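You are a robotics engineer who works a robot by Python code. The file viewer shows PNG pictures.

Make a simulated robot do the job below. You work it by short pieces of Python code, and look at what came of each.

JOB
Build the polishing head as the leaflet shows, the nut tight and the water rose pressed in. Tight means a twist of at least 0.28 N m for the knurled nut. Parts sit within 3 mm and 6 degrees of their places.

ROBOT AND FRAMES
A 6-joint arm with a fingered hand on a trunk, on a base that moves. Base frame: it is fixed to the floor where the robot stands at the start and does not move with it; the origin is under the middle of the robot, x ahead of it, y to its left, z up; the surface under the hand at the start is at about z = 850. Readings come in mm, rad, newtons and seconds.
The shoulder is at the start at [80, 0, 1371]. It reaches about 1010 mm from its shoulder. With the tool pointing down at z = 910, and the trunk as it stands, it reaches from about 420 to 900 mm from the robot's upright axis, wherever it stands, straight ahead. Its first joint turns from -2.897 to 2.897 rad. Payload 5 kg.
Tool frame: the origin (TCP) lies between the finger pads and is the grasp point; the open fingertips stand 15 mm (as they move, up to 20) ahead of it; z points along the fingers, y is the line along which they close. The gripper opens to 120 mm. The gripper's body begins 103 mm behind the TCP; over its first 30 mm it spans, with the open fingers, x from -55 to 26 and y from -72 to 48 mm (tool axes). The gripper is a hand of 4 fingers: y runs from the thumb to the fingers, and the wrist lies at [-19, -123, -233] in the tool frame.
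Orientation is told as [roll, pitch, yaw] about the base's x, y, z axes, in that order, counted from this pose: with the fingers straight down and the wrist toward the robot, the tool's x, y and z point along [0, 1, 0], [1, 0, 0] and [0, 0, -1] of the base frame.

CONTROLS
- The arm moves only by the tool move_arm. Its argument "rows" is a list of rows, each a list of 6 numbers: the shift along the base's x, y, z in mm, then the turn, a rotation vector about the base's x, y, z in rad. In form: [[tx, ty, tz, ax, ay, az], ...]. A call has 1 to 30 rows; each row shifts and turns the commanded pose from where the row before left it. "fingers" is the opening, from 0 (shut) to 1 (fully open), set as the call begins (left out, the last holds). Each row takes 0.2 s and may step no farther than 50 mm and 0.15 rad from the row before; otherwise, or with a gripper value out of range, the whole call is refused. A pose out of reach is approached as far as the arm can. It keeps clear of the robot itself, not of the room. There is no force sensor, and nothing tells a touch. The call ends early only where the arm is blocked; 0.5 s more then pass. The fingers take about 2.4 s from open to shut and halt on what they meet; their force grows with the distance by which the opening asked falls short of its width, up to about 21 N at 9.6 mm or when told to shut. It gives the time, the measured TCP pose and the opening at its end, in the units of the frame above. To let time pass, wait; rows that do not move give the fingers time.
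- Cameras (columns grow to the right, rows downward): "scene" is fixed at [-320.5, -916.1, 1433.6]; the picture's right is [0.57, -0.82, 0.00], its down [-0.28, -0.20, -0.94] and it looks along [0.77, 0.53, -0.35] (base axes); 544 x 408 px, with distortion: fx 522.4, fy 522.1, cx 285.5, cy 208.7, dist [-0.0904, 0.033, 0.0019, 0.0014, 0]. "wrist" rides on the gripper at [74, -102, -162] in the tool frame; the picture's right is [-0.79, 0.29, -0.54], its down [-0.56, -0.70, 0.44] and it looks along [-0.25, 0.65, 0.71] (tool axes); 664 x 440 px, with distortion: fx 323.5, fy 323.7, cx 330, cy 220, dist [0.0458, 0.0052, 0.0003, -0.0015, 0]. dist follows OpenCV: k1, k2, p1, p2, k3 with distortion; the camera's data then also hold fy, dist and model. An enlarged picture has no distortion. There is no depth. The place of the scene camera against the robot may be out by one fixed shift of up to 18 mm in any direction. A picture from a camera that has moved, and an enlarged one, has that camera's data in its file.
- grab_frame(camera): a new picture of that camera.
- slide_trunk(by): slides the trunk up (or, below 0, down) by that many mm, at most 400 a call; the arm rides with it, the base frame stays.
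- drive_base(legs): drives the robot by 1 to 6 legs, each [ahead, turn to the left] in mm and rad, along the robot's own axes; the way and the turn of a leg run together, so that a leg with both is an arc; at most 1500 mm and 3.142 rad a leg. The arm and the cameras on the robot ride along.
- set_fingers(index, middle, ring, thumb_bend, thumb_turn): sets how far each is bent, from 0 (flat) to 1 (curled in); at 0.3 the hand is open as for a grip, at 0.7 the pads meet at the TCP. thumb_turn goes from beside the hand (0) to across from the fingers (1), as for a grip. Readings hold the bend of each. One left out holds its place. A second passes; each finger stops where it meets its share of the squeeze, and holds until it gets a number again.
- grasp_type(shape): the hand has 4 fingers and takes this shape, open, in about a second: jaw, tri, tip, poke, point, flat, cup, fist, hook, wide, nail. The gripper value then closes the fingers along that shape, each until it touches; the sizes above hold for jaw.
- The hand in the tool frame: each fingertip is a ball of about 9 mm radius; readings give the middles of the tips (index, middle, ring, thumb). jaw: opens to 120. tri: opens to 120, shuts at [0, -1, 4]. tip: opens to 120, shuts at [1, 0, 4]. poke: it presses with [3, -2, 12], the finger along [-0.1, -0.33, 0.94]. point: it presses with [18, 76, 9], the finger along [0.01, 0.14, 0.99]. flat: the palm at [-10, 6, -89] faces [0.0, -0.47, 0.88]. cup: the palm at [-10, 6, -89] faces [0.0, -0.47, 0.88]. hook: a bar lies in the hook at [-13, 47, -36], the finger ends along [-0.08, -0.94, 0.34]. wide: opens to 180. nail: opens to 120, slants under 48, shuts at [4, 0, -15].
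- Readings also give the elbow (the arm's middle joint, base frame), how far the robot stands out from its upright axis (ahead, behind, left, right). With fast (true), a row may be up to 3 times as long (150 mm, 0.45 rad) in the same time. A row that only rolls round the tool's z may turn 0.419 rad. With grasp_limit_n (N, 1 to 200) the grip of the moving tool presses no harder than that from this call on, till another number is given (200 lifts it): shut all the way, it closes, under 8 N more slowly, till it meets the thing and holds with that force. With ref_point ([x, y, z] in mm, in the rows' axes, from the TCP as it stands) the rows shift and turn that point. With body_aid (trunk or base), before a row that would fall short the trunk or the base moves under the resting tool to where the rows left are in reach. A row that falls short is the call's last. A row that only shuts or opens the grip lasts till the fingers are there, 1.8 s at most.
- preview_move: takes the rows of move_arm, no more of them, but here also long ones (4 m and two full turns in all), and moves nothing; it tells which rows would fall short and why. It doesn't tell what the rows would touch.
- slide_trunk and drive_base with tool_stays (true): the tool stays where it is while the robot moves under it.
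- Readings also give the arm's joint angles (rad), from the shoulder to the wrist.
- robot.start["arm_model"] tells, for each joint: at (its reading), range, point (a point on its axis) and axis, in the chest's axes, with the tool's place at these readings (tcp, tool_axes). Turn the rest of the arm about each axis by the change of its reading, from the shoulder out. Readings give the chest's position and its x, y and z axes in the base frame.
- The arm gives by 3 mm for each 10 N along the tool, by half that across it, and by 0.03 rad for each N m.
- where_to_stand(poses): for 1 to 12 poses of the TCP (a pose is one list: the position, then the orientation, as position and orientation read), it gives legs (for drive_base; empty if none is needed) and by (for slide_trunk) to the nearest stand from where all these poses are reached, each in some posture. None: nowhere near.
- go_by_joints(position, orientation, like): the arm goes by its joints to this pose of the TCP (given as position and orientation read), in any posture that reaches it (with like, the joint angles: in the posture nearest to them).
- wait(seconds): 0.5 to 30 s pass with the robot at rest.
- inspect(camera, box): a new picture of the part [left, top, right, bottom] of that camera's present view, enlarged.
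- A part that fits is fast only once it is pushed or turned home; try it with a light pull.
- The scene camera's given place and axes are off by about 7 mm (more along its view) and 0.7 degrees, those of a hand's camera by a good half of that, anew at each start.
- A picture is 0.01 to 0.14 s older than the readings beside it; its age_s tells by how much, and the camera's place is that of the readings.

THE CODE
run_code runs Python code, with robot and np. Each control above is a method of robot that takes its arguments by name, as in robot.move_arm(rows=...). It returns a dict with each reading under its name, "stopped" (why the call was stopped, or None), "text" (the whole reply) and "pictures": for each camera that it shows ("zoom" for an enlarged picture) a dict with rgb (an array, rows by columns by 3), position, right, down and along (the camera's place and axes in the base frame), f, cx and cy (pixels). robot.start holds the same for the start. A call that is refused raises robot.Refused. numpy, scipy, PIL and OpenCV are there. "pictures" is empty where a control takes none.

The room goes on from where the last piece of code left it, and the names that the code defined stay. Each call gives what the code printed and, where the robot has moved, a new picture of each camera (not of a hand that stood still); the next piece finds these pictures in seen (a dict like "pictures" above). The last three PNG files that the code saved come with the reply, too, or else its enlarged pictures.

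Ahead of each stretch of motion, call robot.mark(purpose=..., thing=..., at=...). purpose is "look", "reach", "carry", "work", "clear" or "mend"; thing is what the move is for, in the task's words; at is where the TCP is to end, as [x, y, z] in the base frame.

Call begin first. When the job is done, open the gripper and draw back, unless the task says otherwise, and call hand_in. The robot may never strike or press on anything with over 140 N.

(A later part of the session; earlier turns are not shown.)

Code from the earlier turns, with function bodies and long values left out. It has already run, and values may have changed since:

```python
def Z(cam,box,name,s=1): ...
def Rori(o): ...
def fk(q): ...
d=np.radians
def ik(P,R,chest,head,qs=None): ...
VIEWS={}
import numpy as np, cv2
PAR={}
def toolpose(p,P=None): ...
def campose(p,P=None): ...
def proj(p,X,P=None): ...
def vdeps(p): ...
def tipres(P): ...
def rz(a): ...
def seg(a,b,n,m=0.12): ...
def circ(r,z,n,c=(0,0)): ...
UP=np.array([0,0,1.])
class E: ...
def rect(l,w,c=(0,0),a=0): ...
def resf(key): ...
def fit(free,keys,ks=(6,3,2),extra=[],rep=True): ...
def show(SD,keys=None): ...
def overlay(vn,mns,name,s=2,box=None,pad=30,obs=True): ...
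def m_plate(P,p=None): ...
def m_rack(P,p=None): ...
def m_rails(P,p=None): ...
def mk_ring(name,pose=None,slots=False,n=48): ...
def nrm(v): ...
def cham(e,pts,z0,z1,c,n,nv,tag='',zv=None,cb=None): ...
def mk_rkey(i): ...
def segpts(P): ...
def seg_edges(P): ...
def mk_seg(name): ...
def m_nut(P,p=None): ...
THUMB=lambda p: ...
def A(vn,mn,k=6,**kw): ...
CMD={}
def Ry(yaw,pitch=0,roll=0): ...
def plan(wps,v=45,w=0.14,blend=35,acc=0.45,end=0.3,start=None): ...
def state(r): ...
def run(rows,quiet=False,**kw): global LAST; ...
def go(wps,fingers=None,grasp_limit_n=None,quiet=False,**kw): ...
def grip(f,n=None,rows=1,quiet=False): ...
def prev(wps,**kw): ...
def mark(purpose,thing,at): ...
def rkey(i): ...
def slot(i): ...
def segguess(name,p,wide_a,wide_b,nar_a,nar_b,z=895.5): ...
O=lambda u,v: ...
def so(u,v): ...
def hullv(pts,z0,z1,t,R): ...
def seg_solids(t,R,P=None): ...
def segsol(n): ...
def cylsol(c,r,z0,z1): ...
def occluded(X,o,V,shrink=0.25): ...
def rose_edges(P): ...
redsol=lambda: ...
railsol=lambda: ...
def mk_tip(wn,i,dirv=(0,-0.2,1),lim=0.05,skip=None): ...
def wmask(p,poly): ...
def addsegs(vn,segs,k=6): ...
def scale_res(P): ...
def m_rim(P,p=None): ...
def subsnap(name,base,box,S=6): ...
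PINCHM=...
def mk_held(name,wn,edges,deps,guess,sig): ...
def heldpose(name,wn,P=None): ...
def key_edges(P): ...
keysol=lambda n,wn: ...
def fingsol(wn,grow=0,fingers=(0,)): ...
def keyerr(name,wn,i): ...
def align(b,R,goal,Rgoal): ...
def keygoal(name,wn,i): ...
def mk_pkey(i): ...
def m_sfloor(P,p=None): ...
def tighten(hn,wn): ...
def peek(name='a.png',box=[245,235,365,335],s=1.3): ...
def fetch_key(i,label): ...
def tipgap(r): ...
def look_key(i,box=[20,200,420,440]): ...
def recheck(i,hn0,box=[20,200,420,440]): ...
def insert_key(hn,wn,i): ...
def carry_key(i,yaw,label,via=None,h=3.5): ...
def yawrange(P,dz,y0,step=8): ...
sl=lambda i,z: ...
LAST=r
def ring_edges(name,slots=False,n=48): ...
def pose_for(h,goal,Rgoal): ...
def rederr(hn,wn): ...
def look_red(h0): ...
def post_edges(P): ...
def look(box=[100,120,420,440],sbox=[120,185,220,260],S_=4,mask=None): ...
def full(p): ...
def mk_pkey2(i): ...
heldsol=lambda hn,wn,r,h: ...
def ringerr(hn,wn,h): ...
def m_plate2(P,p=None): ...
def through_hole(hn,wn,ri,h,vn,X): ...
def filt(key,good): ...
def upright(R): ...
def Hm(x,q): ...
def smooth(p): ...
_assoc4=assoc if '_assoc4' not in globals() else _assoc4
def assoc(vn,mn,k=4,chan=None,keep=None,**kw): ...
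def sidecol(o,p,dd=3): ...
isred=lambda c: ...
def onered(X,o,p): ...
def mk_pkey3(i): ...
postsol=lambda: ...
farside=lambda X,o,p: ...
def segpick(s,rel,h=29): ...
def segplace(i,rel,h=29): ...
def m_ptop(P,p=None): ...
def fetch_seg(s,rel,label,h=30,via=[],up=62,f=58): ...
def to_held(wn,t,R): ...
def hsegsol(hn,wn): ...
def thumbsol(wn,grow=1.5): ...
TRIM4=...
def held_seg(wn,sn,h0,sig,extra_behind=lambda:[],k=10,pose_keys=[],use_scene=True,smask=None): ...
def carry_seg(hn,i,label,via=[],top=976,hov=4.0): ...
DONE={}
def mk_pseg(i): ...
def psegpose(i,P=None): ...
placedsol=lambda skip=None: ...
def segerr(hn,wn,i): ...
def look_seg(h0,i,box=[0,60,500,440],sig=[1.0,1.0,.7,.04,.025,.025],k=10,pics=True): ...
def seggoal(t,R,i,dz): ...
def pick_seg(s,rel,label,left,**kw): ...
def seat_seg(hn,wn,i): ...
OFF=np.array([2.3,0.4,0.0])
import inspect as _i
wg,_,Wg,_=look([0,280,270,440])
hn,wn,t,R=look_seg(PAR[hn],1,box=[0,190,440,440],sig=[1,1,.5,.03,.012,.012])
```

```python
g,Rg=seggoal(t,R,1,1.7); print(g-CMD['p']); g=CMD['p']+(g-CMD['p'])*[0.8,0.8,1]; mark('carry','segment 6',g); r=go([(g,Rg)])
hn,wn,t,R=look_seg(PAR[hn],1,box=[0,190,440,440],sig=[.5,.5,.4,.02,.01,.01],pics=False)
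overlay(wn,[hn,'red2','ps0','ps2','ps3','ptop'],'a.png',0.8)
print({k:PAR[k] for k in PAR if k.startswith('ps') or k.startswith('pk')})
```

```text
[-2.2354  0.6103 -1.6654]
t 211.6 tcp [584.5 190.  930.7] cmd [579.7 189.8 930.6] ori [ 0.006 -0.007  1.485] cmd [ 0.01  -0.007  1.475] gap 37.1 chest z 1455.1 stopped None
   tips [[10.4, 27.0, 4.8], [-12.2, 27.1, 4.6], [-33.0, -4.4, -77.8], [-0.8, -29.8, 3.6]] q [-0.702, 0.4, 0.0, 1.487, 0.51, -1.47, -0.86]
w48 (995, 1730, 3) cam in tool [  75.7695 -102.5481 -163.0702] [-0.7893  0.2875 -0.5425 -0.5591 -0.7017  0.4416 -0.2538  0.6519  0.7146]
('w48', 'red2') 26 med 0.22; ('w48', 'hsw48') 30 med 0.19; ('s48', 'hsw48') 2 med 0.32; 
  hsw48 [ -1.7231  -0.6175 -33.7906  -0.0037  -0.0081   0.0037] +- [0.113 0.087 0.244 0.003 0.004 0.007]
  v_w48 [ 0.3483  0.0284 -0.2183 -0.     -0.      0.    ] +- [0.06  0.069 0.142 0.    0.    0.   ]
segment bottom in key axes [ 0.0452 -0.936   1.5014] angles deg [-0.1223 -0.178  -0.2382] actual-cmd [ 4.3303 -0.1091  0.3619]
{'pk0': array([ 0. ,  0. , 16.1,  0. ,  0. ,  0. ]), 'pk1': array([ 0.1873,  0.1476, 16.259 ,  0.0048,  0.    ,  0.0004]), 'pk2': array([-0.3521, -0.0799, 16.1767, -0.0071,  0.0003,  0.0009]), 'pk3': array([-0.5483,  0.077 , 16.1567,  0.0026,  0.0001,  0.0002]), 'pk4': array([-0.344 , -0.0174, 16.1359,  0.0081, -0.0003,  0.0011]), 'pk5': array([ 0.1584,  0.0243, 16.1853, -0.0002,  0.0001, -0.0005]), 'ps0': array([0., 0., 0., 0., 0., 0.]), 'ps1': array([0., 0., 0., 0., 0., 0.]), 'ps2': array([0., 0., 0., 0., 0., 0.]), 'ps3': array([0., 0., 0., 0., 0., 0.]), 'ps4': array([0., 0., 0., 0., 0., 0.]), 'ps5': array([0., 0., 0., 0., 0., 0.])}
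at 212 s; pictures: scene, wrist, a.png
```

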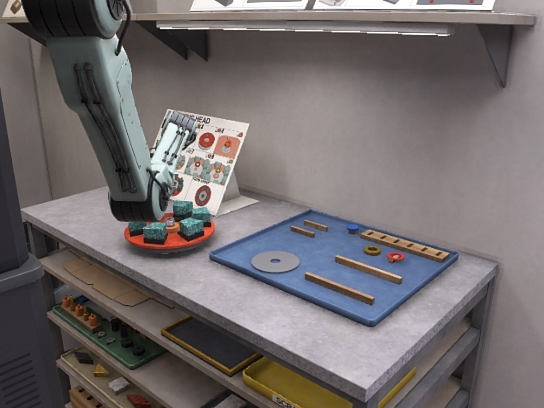

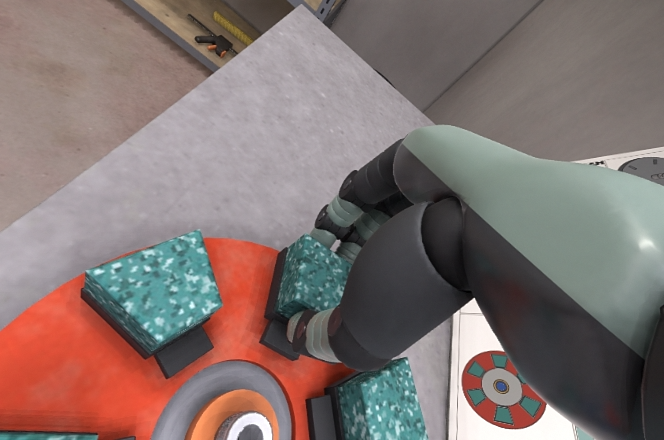

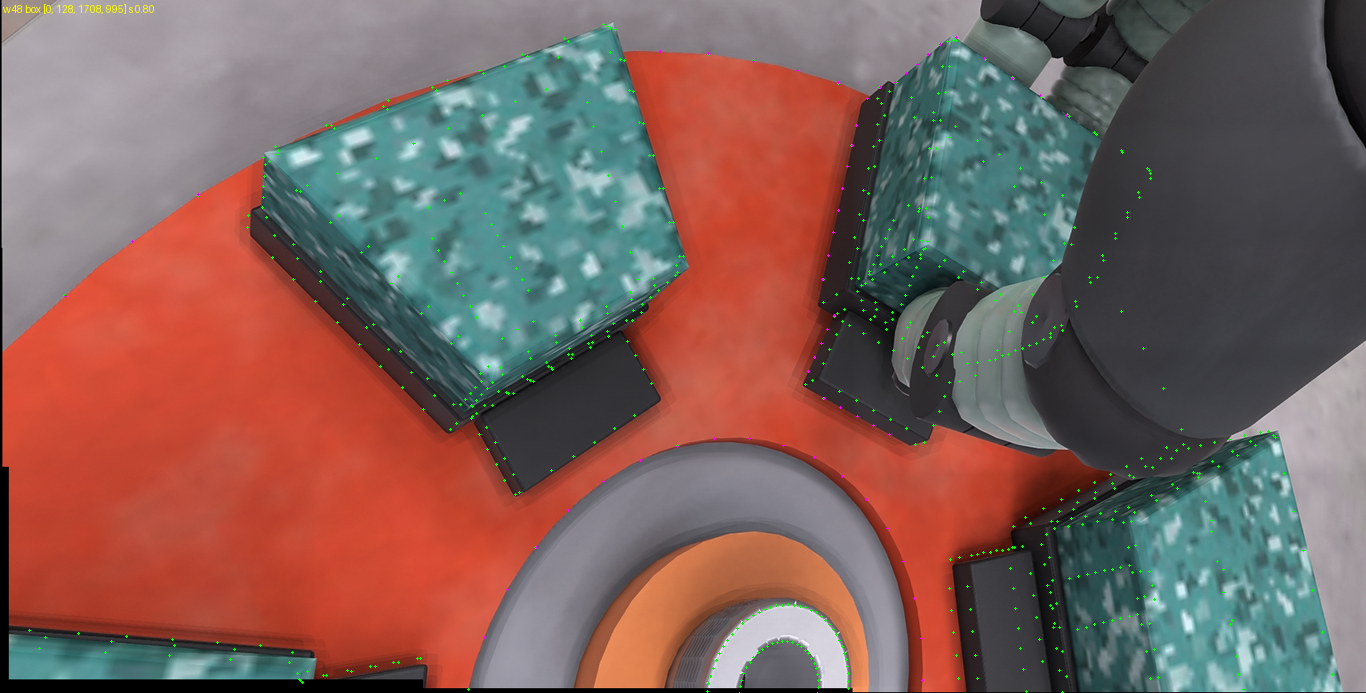

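```python
r=seat_seg(hn,wn,1)
hn,wn,t,R=look_seg(PAR[hn],1,box=[0,190,440,440],sig=[.6,.6,1.5,.02,.012,.012],pics=False)
overlay(wn,[hn,'red2','ps0','ps2','ps3','ptop'],'a.png',0.8)
```

```text
t 213.0 tcp [581.8 189.  919.7] cmd [578.7 190.1 918.3] ori [ 0.006 -0.007  1.485] cmd [ 0.009 -0.002  1.479] gap 37.1 chest z 1455.2 stopped None
   tips [[10.4, 27.0, 4.8], [-12.2, 27.1, 4.6], [-33.0, -4.4, -77.8], [-0.8, -29.8, 3.6]] q [-0.705, 0.389, 0.0, 1.468, 0.51, -1.442, -0.871]
w49 (995, 1730, 3) cam in tool [  75.0499  -99.1816 -162.0509] [-0.7885  0.288  -0.5435 -0.56   -0.7015  0.4408 -0.2543  0.6519  0.7144]
('w49', 'red2') 25 med 0.25; ('w49', 'hsw49') 30 med 0.20; ('s49', 'hsw49') 5 med 0.28; 
  hsw49 [ -1.8196  -1.153  -33.7935  -0.0002  -0.0193   0.0081] +- [0.112 0.093 0.279 0.003 0.004 0.008]
  v_w49 [ 0.2185 -0.0743 -0.2225 -0.     -0.      0.    ] +- [0.058 0.065 0.132 0.    0.    0.   ]
segment bottom in key axes [ 0.289   0.7815 -9.9723] angles deg [-0.8402  0.0872 -0.0063] actual-cmd [3.1178 0.1441 1.2058]
at 213 s; pictures: scene, wrist, a.png
```

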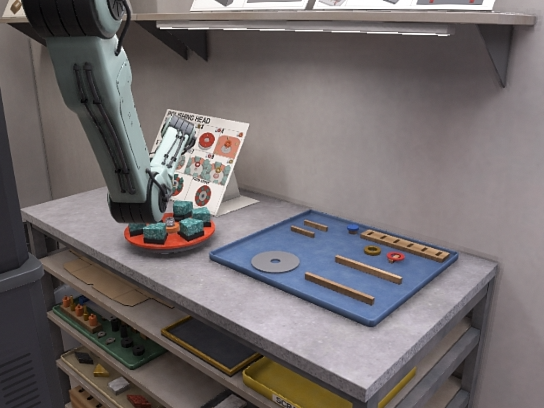

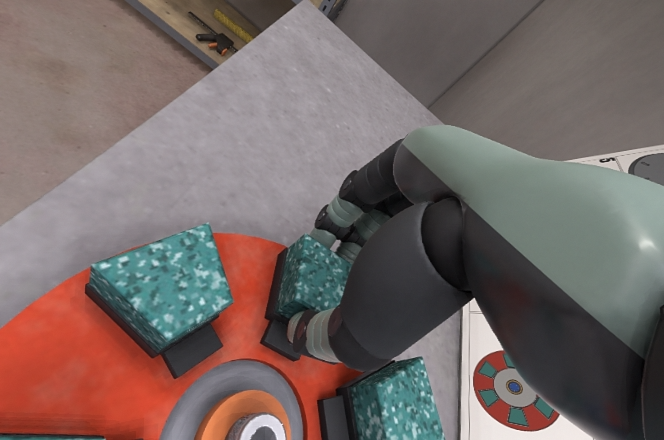

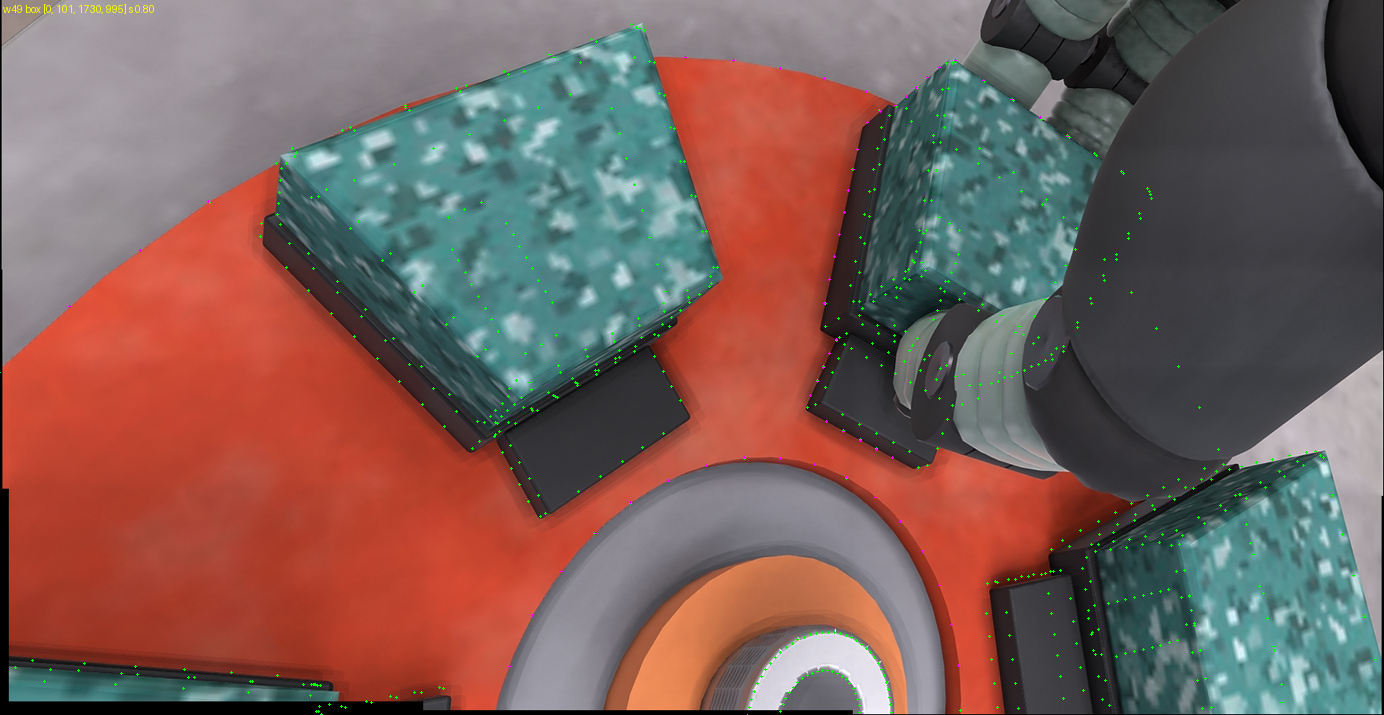

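```python
overlay(wg,['grey'],'a.png',1.2,pad=30)
Z('scene',[235,235,315,290],'b.png',1.6)
print(PAR['grey'],PAR['seg_d']); print([ (k,VIEWS[k]['rgb'].shape if 'rgb' in VIEWS[k] else None) for k in VIEWS])
print(VIEWS[wn].keys())
```

```text
[ 624.2779 -214.6061  860.758     0.    ] [44.2244 53.8202 32.3987 41.2204 13.009   0.7754 14.9922 25.7935  7.4449]
[('w0', (1756, 2613, 3)), ('s0', (1542, 2233, 3)), ('w1', (1394, 1890, 3)), ('s1', (410, 544, 3)), ('sp', (410, 544, 3)), ('w2', (1355, 2048, 3)), ('s2', (409, 544, 3)), ('w3', (750, 1019, 3)), ('s3', (409, 544, 3)), ('w4', (1235, 1569, 3)), ('s4', (463, 544, 3)), ('w4z', (441, 664, 3)), ('w5', (570, 720, 3)), ('s5', (409, 544, 3)), ('s6', (409, 544, 3)), ('w6', (750, 1019, 3)), ('w7', (955, 1578, 3)), ('w7z', (441, 664, 3)), ('s7', (410, 544, 3)), ('w8', (955, 1578, 3)), ('w9', (955, 1578, 3)), ('w9z', (441, 664, 3)), ('s9', (410, 544, 3)), ('w10', (1058, 937, 3)), ('w10z', (441, 664, 3)), ('s10', (410, 544, 3)), ('w11', (1058, 937, 3)), ('w11z', (441, 664, 3)), ('w12', (955, 1578, 3)), ('w12z', (441, 664, 3)), ('s12', (409, 543, 3)), ('w13', (840, 1191, 3)), ('w14', (1058, 937, 3)), ('w14z', (441, 664, 3)), ('s14', (410, 544, 3)), ('w15', (1058, 937, 3)), ('w15z', (441, 664, 3)), ('s16', (421, 551, 3)), ('w16', (1745, 1650, 3)), ('w17', (806, 1360, 3)), ('s17', (452, 650, 3)), ('w18', (806, 1360, 3)), ('s18', (410, 544, 3)), ('w19', (806, 1360, 3)), ('s19', (410, 544, 3)), ('w20', (806, 1360, 3)), ('s20', (410, 544, 3)), ('w21', (1199, 1426, 3)), ('s21', (410, 544, 3)), ('w22', (1273, 1273, 3)), ('s22', (410, 544, 3)), ('w23', (718, 664, 3)), ('s23', (410, 544, 3)), ('w24', (1236, 1508, 3)), ('s24', (410, 544, 3)), ('w25', (916, 879, 3)), ('s25', (410, 544, 3)), ('w26', (916, 879, 3)), ('s26', (410, 544, 3)), ('w27',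 (1515, 1731, 3)), ('s27', (410, 544, 3)), ('w28', (1034, 1400, 3)), ('s28', (410, 544, 3)), ('w29', (1034, 1400, 3)), ('s29', (410, 544, 3)), ('w30', (916, 879, 3)), ('s30', (569, 757, 3)), ('sp2', (410, 544, 3)), ('w31', (1315, 1155, 3)), ('s31', (410, 544, 3)), ('w32', (1315, 1155, 3)), ('s32', (410, 544, 3)), ('w33', (916, 879, 3)), ('s33', (569, 757, 3)), ('w34', (995, 1730, 3)), ('s34', (410, 544, 3)), ('w35', (995, 1730, 3)), ('s35', (410, 544, 3)), ('w36', (916, 879, 3)), ('s36', (569, 757, 3)), ('w37', (441, 664, 3)), ('s37', (410, 544, 3)), ('w38', (441, 664, 3)), ('s38', (410, 544, 3)), ('w39', (1315, 1155, 3)), ('s39', (410, 544, 3)), ('w40', (1315, 1155, 3)), ('s40', (410, 544, 3)), ('w41', (1315, 1155, 3)), ('s41', (410, 544, 3)), ('w42', (916, 879, 3)), ('s42', (569, 757, 3)), ('w43', (995, 1730, 3)), ('s43', (410, 544, 3)), ('w44', (995, 1730, 3)), ('s44', (410, 544, 3)), ('w45', (916, 879, 3)), ('s45', (569, 757, 3)), ('w46', (641, 1059, 3)), ('s46', (410, 544, 3)), ('w47', (995, 1730, 3)), ('s47', (410, 544, 3)), ('w48', (995, 1730, 3)), ('s48', (410, 544, 3)), ('w49', (995, 1730, 3)), ('s49', (410, 544, 3))]
dict_keys(['position', 'right', 'down', 'along', 'f', 'cx', 'cy', 'age_s', 'rgb', 'cam', 'spread', 'tcp', 'ori', 'tips', 'name', 'chest', 'q', 'R', 'Rt', 'T', 'masks', 'sm', 'sm_rg'])
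at 213 s; pictures: a.png, b.png
```

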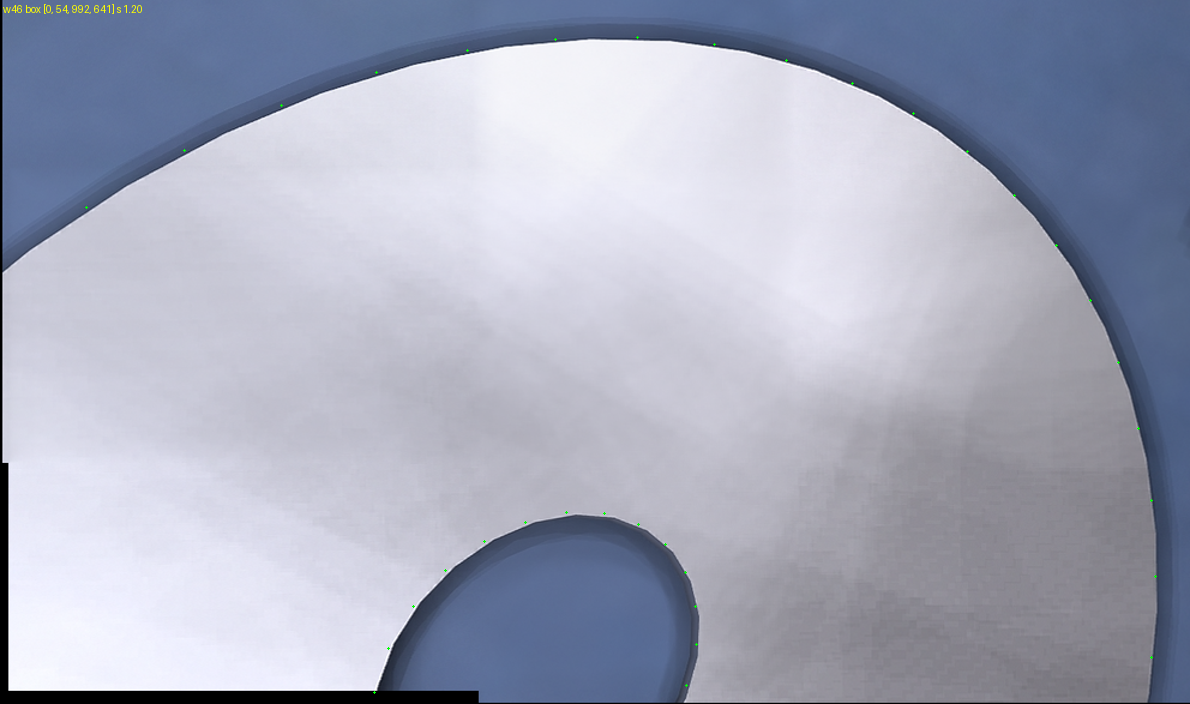

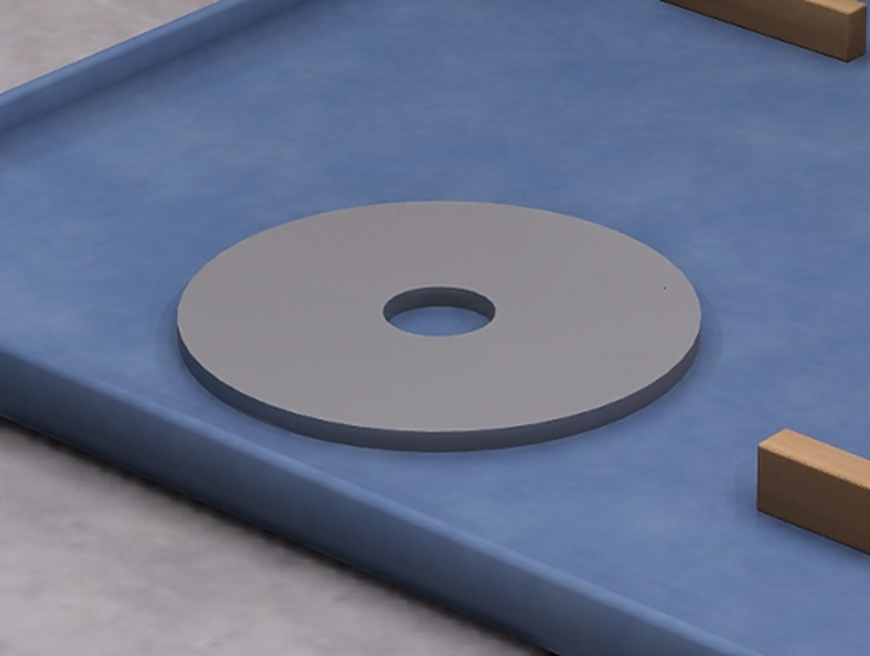

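```python
from PIL import Image
ims=[VIEWS[k]['rgb'] for k in ['s16','s17','s18','s21','s45','s42']]
W_=Image.new('RGB',(1500,1300))
pos=[(0,0),(560,0),(0,450),(560,450),(0,860),(760,860)]
for im,p in zip(ims,pos): W_.paste(Image.fromarray(np.asarray(im).astype('uint8')),p)
W_.save('a.png')
for k in ['w0','w1','w2','w13','w16','w17','w18','w21']: print(k,np.array(VIEWS[k]['tips']).tolist(),VIEWS[k]['tcp'],VIEWS[k]['ori'])
```

```text
w0 [[8.4, 67.9, 4.0], [-13.3, 68.9, 4.6], [-36.5, 68.8, 0.0], [0.4, -69.1, 1.6]] [ 700.8  139.7 1117.3] [0. 0. 0.]
w1 [[8.4, 67.9, 4.0], [-13.3, 68.9, 4.6], [-36.5, 68.8, 0.0], [0.4, -69.1, 1.6]] [ 780.7 -167.5 1117.6] [ 0.     0.    -0.136]
w2 [[0.0, 30.6, 4.9], [-12.1, -4.2, -55.5], [-33.1, -8.3, -65.9], [0.2, -32.3, 4.7]] [ 908.3 -328.1  920.7] [-0.004  0.001 -0.091]
w13 [[0.1, 30.2, 3.4], [-11.1, -3.6, -55.5], [-33.4, -8.0, -66.6], [-0.5, -31.6, 2.5]] [ 901.5 -372.   884.4] [-0.004 -0.002 -0.091]
w16 [[10.1, 67.3, 4.1], [-11.4, 60.9, 4.2], [-32.6, -7.9, -65.1], [0.0, -69.4, 3.9]] [ 599.1 -355.7  933.2] [-0.004 -0.001 -0.779]
w17 [[11.1, 45.0, 5.0], [-10.4, 46.5, 5.4], [-32.3, -4.9, -77.7], [1.5, -49.3, 3.2]] [ 710.  -470.6  893.8] [-0.001 -0.003 -0.78 ]
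w18 [[11.1, 45.0, 5.0], [-10.4, 46.5, 5.4], [-32.3, -4.9, -77.7], [1.5, -49.3, 3.2]] [655.7 124.6 908.4] [-0.002  0.012  0.281]
w21 [[11.2, 37.1, 4.7], [-11.1, 38.1, 3.7], [-33.3, -8.1, -65.3], [-0.1, -39.6, 3.3]] [ 810.6 -507.9  872.1] [-0.003  0.003 -0.689]
at 213 s; pictures: a.png
```

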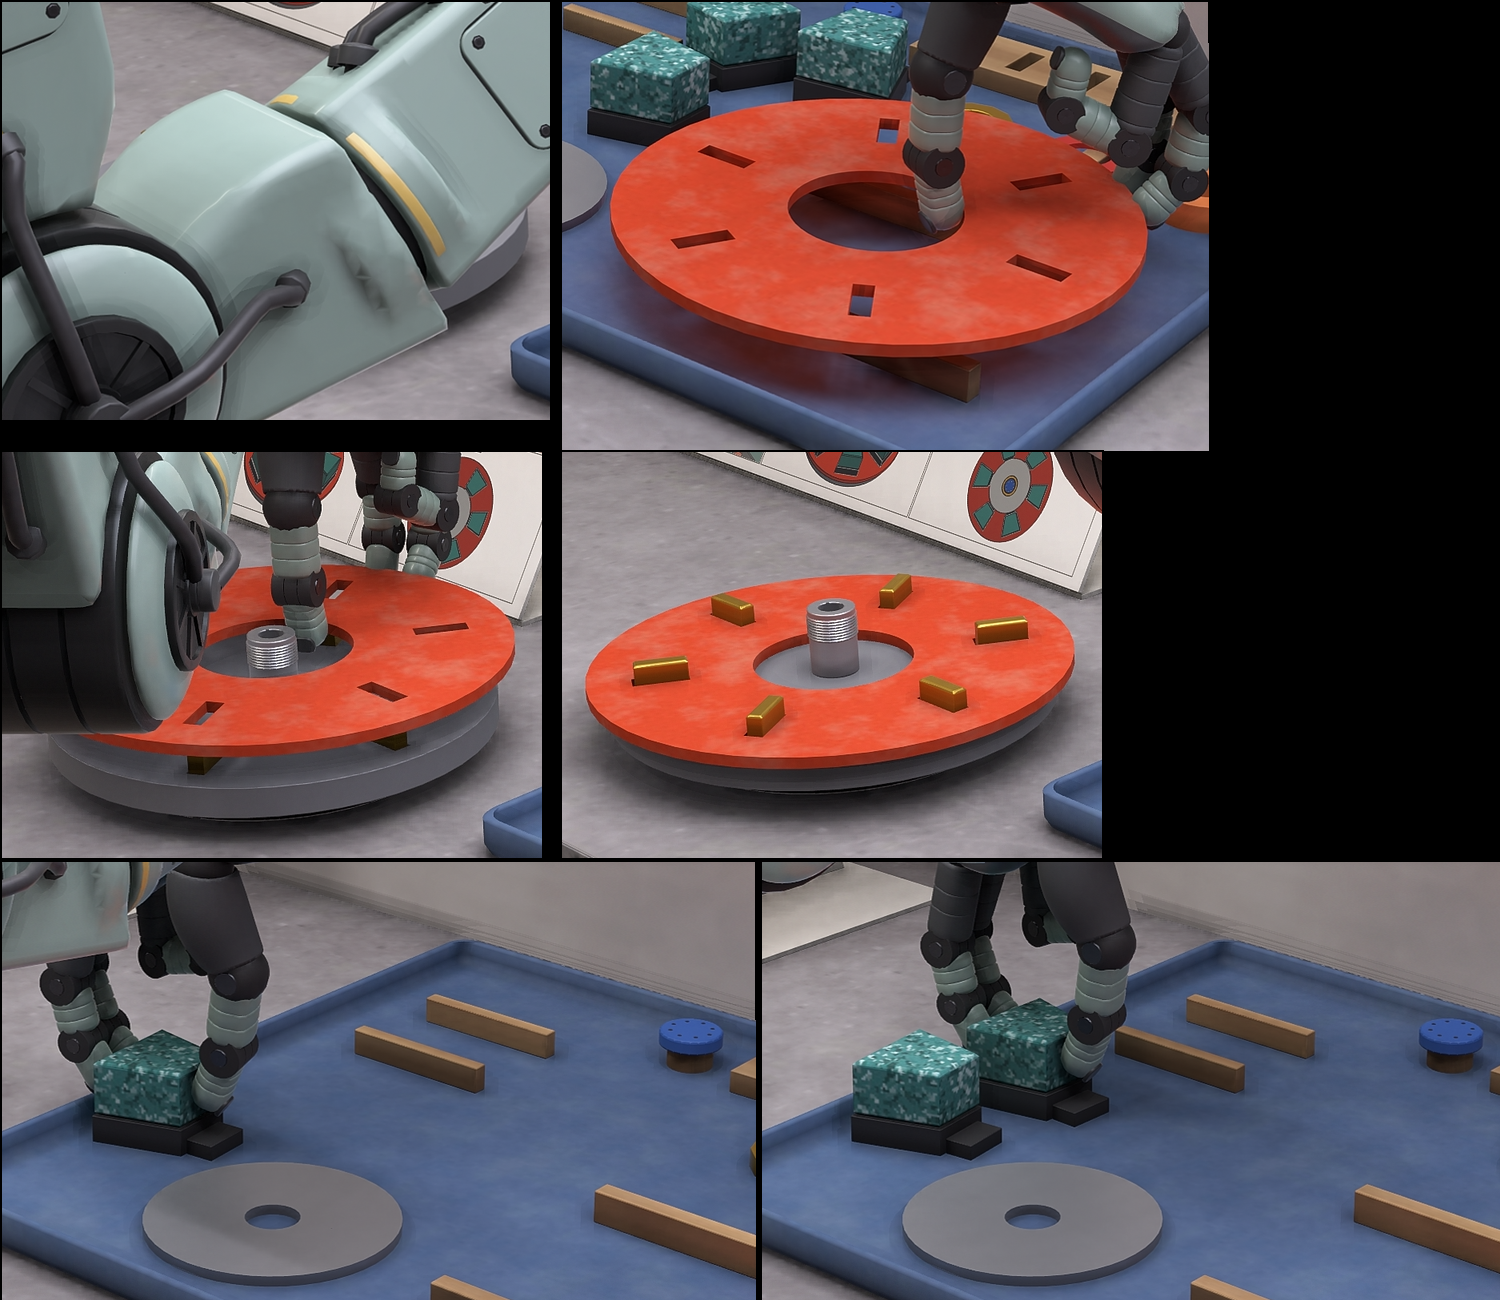

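```python
ch=np.array([68.3,-209.5,1455.]); SC=np.array([-320.5,-916.1,1433.6])
def segdist(a,b,c,e):
    s=np.linspace(0,1,60)[:,None]; A=a+(b-a)*s; B=c+(e-c)*np.linspace(0,1,200)[:,None]
    return np.linalg.norm(A[:,None]-B[None],axis=2).min()
def occl(P,yw,tgt):
    R=Rori([0,0,d(yw)]); q,e,el=ik(P,R,ch,-0.136)
    Rh=rz(-0.136); pts=[Rh@p+ch for p in fk(q)[2]]; w=np.array(P)+R@[-19,-123,-233]
    sh=pts[1]
    return round(e,1),round(q[5],2),[int(segdist(a,b,SC,np.array(tgt,float))) for a,b in [(sh,el),(el,w)]],el.round()
for yw in (-65,-45,-25,-5,15,35,55,70,85,100): print('pick',yw,occl([624,-214.6,875],yw,[624,-214.6,862]))
for yw in (-65,-5,55,115): print('place',yw,occl([576,103.5,930],yw,[576,103.5,914]),occl([576,103.5,908],yw,[576,103.5,900]))
print('now',occl(CMD['p'],85,[576,103.5,914]),LAST['elbow'] if 'elbow' in LAST else None)
for k in ['grey_d','grey_h','washer_d','nut_d','rose_d','orange_d','post_d','post_r','bore_r','top_r','ptop_d','plate_h','tip_r']: print(k,PAR[k])
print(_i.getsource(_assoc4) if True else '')
```

```text
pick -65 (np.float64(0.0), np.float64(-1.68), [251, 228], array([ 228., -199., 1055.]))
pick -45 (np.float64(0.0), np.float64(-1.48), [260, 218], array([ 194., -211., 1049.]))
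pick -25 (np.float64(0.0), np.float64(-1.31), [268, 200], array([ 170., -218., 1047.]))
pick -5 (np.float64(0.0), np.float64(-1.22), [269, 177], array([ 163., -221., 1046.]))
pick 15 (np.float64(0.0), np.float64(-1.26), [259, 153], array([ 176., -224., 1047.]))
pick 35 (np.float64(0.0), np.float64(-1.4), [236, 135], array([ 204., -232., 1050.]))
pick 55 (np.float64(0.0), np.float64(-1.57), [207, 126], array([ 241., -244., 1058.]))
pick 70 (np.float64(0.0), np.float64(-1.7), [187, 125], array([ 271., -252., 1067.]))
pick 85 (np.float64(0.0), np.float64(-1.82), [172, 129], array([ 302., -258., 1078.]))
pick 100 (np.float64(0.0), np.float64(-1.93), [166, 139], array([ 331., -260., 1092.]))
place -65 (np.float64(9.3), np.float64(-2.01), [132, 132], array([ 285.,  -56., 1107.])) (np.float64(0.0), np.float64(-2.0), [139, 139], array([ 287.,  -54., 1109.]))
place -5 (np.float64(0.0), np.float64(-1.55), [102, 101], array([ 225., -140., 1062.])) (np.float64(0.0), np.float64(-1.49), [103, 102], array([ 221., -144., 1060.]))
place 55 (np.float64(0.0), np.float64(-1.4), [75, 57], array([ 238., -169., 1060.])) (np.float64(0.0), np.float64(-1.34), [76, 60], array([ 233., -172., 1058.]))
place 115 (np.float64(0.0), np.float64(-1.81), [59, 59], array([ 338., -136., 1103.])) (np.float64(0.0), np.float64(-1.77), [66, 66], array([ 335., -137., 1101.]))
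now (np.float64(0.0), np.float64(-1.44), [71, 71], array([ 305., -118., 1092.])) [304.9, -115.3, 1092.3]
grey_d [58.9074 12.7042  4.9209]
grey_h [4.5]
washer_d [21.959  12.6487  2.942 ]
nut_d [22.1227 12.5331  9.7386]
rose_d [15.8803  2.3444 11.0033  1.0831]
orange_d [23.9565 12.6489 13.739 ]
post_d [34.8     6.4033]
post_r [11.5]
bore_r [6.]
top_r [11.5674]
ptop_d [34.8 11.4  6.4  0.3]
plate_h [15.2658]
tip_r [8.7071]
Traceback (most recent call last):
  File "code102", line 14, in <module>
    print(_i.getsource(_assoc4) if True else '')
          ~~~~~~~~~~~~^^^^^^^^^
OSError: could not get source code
at 213 s; pictures: none, as the robot has not moved
```

```python
mark('clear','segment 6',CMD['p']); r=grip(56/120); DONE[1]=1
GY=d(-35); Rg=Ry(GY); G=np.array([PAR['grey'][0],PAR['grey'][1],891.])-Rg@[0,-0.7,0]-OFF; p0=CMD['p'].copy()
rows=plan([p0+[0,0,52],(np.r_[G[:2],955]+[-6,45,0],Rg),G],end=0.2,blend=30)
txt=robot.preview_move(rows=rows[:30])['text']; print(len(rows),txt); assert txt.startswith('every')
mark('reach','grey clamp disc',G+[0,0,-22]); r=run(rows)
r=robot.grasp_type(shape='tip'); state(r)
wn,sn,W,S=look([100,100,460,440],[235,215,315,285]); W['masks']=[wmask(W,PINCHM)]
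overlay(wn,['grey'],'a.png',0.7,pad=200); overlay(sn,['grey'],'b.png',1.8,pad=200)
```

```text
t 214.6 tcp [581.3 189.9 919.2] cmd [578.7 190.1 918.3] ori [ 0.006 -0.007  1.487] cmd [ 0.009 -0.002  1.479] gap 55.8 chest z 1455.1 stopped None
   tips [[10.9, 37.0, 4.7], [-11.4, 37.2, 5.4], [-33.0, -8.1, -65.6], [0.1, -38.3, 3.6]] q [-0.705, 0.389, 0.0, 1.464, 0.51, -1.44, -0.874]
20 every row is in reach
fingertips at the last pose, as now bent (base frame): [[662.0, -227.0, 887.0], [649.0, -246.0, 887.0], [600.0, -238.0, 958.0], [594.0, -194.0, 888.0]]
t 219.1 tcp [ 625.  -215.6  892.1] cmd [ 622.6 -215.4  891. ] ori [-0.001  0.004 -0.601] cmd [ 0.     0.    -0.611] gap 56.4 chest z 1455.1 stopped None
   tips [[10.9, 37.0, 4.7], [-11.1, 37.0, 4.6], [-33.0, -8.1, -65.6], [0.1, -38.3, 3.6]] q [-0.291, -0.002, 0.0, 1.915, -0.431, -1.431, 0.71]
t 220.0 tcp [ 625.1 -215.7  891.8] cmd [ 622.6 -215.4  891. ] ori [-0.001  0.002 -0.601] cmd [ 0.     0.    -0.611] gap 112.2 chest z 1455.1 stopped None
   tips [[0.9, 66.2, 3.6], [-12.1, -4.6, -52.3], [-33.0, -8.1, -65.6], [-0.2, -68.0, 2.0]] q [-0.293, -0.002, 0.0, 1.913, -0.431, -1.431, 0.712]
w50 (1353, 1434, 3) cam in tool [  73.154  -100.6161 -160.0721] [-0.7886  0.2857 -0.5445 -0.5593 -0.7012  0.4421 -0.2555  0.6532  0.7128]
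at 221 s; pictures: scene, wrist, a.png, b.png
```

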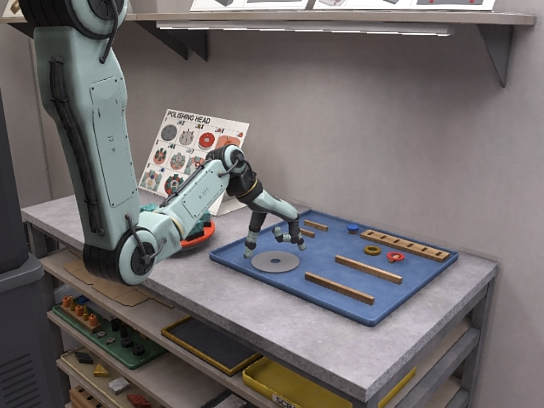

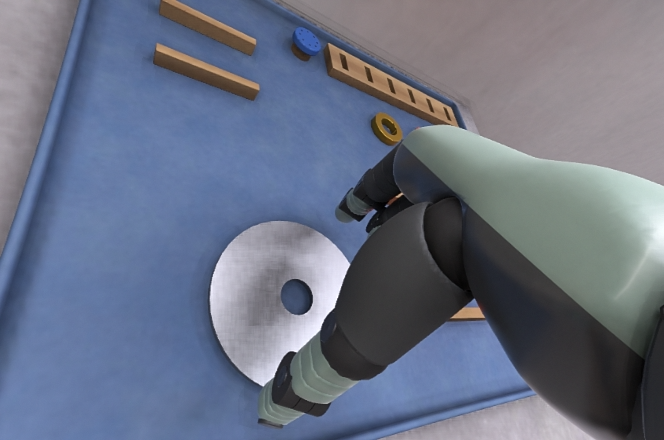

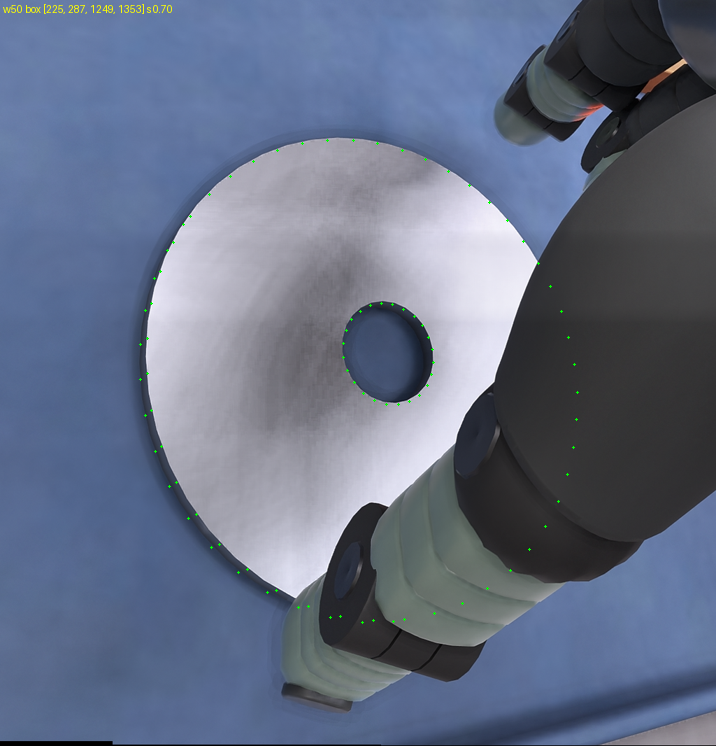

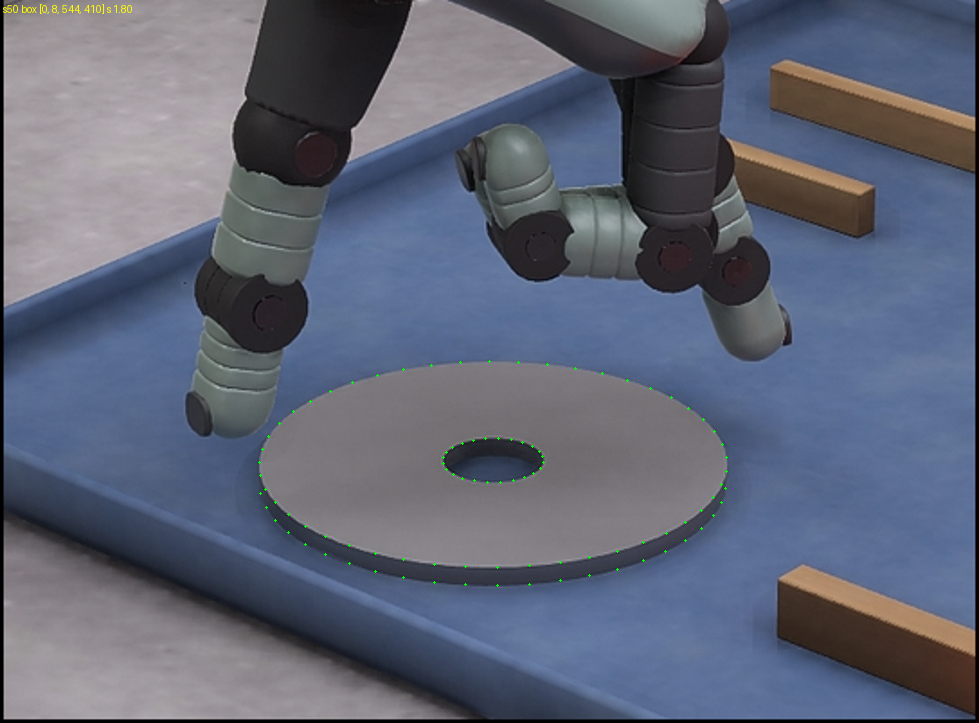

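```python
print(W['tips'],W['tcp'],W['ori'])
GM=[(335,215),(400,140),(664,140),(664,440),(250,440),(255,380),(330,310),(352,262),(362,235)]
W['masks']=[wmask(W,[(330,200),(395,135),(430,120),(664,150),(664,440),(252,440),(255,385),(285,348),(318,328),(335,300),(350,255),(366,232)])]
assoc(wn,'grey',k=6,sil=True,sig=0.8); assoc(sn,'grey',k=3,sig=0.6)
SD=fit(['v_'+wn,'grey'],[(wn,'grey'),(sn,'grey')],ks=(0,4,2)); show(SD)
T,Rt=toolpose(W); print('T',T,'T-cmd',T-CMD['p'], 'disc in tool',Rt.T@(PAR['grey'][:3]-T))
from PIL import ImageDraw
def drawballs(vn,name,s,fingers=((0,9),(3,10)),wn_=None,box=None):
    V=VIEWS[vn]; Wv=VIEWS[wn_ or wn]; T,Rt=toolpose(Wv); im=Image.fromarray(np.asarray(V['rgb']).astype('uint8')); box=box or [0,0,*im.size]
    im=im.crop(box); im=im.resize((int(im.size[0]*s),int(im.size[1]*s)),Image.BICUBIC); dr=ImageDraw.Draw(im); o,_=campose(V)
    for j,rr in fingers:
        c=T+Rt@np.array(Wv['tips'][j]); n=nrm(c-o); a=nrm(np.cross(n,UP)); b=np.cross(n,a); th=np.linspace(0,2*np.pi,40)[:,None]
        for u,v in proj(V,c+rr*(np.cos(th)*a+np.sin(th)*b)):
            u=(u+.5-box[0])*s; v=(v+.5-box[1])*s; dr.ellipse([u-1,v-1,u+1,v+1],fill=(255,255,0))
    im.save(name)
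drawballs(sn,'a.png',2.4,box=[60,120,500,340]); drawballs(wn,'b.png',0.9,box=[500,300,1200,1353])
```

```text
[[ 10.9  37.    4.7]
 [-11.1  37.    4.6]
 [-33.   -8.1 -65.6]
 [  0.1 -38.3   3.6]] [ 625.  -215.6  892.1] [-0.001  0.004 -0.601]
('w50', 'grey') 62 med 0.11; ('s50', 'grey') 94 med 0.08; 
  v_w50 [-0.5256  0.0113 -0.2263  0.      0.0001  0.    ] +- [0.38  0.29  0.253 0.    0.    0.   ]
  grey [ 624.3978 -214.5274  860.6151    0.    ] +- [0.38  0.285 0.237 0.   ]
T [ 624.6926 -216.588   891.07  ] T-cmd [ 2.1413 -1.1804  0.07  ] disc in tool [ 1.615  -1.3464 30.4535]
at 221 s; pictures: a.png, b.png
```

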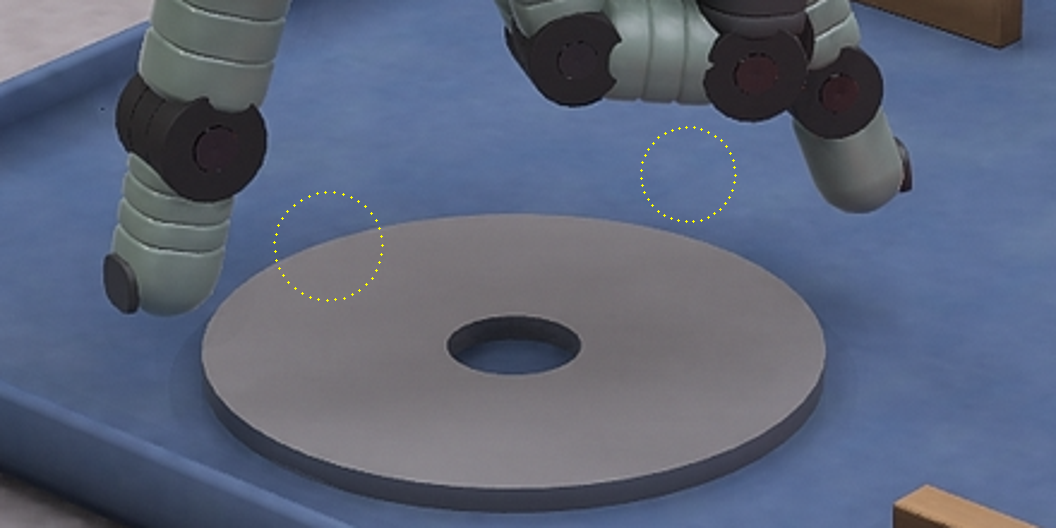

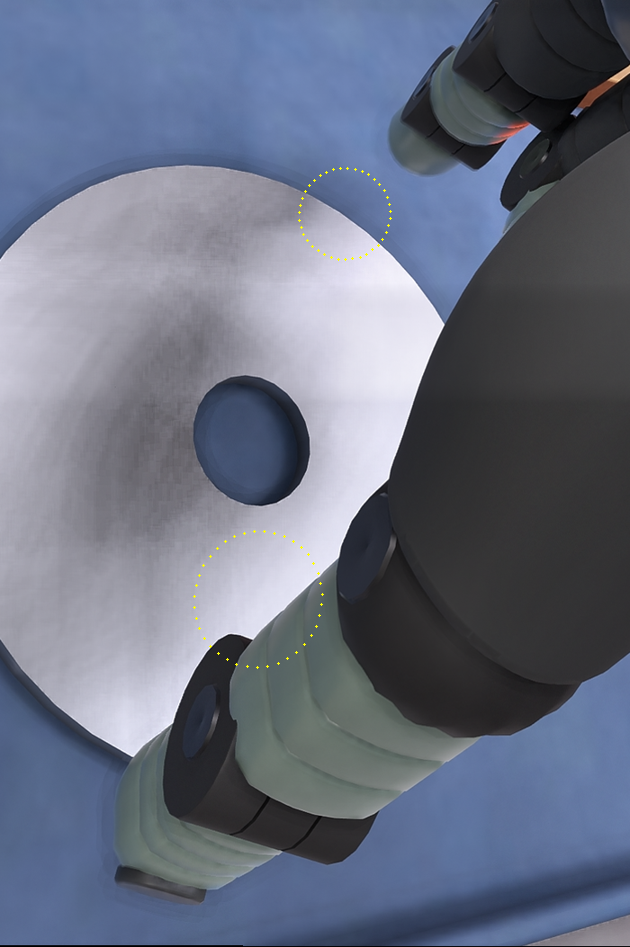

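```python
r=robot.grab_frame(camera='wrist'); print(r['text'])
LAST=r if 'fingertips' in r else LAST
wn,sn,W,S=look([180,170,400,440],[235,215,315,285])
OPENM=[(330,200),(395,135),(430,120),(664,150),(664,440),(252,440),(255,385),(285,348),(318,328),(335,300),(350,255),(366,232)]
W['masks']=[wmask(W,OPENM)]
print(W['tips'],W['tcp'],W['ori'])
assoc(wn,'grey',k=6,sil=True,sig=0.8); assoc(sn,'grey',k=3,sig=0.6)
SD=fit(['v_'+wn],[(wn,'grey')],ks=(0,4,2)); show(SD)
T,Rt=toolpose(W); print('T',T,'T-cmd',T-CMD['p'], 'disc in tool',Rt.T@(PAR['grey'][:3]-T))
drawballs(sn,'a.png',2.4,box=[60,120,500,340]); drawballs(wn,'b.png',0.9)
```

```text
taken
w51 (1072, 881, 3) cam in tool [  73.2105 -100.5336 -160.0724] [-0.7886  0.286  -0.5444 -0.5594 -0.7012  0.4419 -0.2554  0.6531  0.713 ]
[[ 10.9  37.    4.7]
 [-11.1  37.    4.6]
 [-33.   -8.1 -65.6]
 [  0.1 -38.3   3.6]] [ 625.  -215.6  892.1] [-0.001  0.004 -0.601]
('w51', 'grey') 62 med 0.12; 
  v_w51 [-0.5495  0.0102 -0.1969  0.      0.0001  0.    ] +- [0.043 0.044 0.109 0.    0.    0.   ]
T [ 624.712  -216.5751  891.0875] T-cmd [ 2.1607 -1.1675  0.0875] disc in tool [ 1.5936 -1.3479 30.4714]
at 224 s; pictures: a.png, b.png
```

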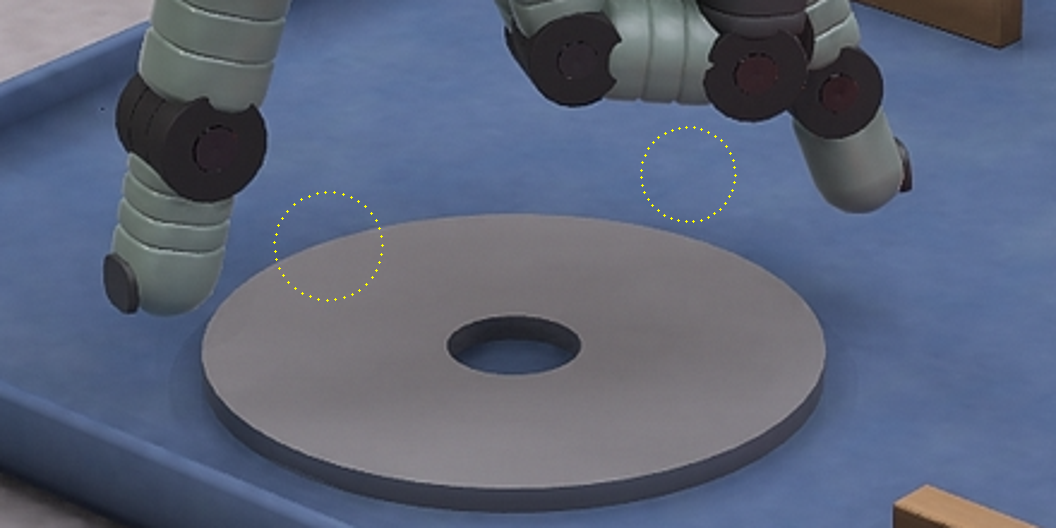

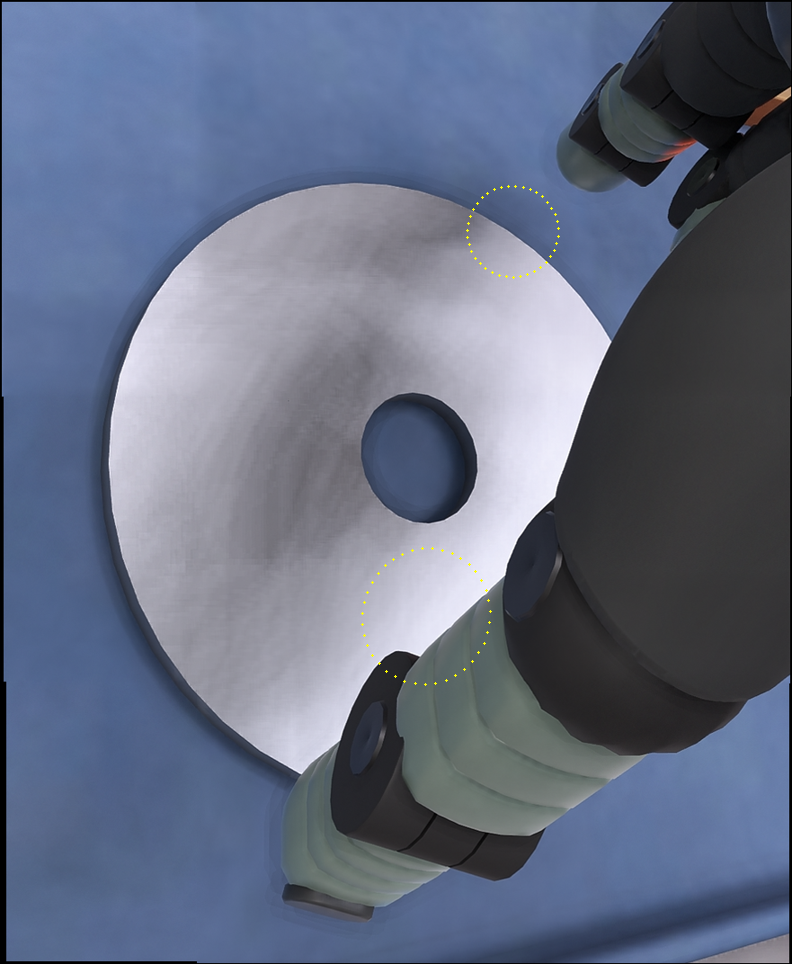

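```python
W['tips']=np.array([[0.8,68.3,3.6],[-12.1,-4.2,-55.5],[-33,-8,-66],[-0.2,-69.7,2.0]])
drawballs(sn,'a.png',3.2,box=[70,190,480,280]); drawballs(wn,'b.png',3,box=[590,110,760,250]); drawballs(wn,'c.png',2.5,box=[290,830,520,1050])
```

```text
at 224 s; pictures: a.png, b.png, c.png
```

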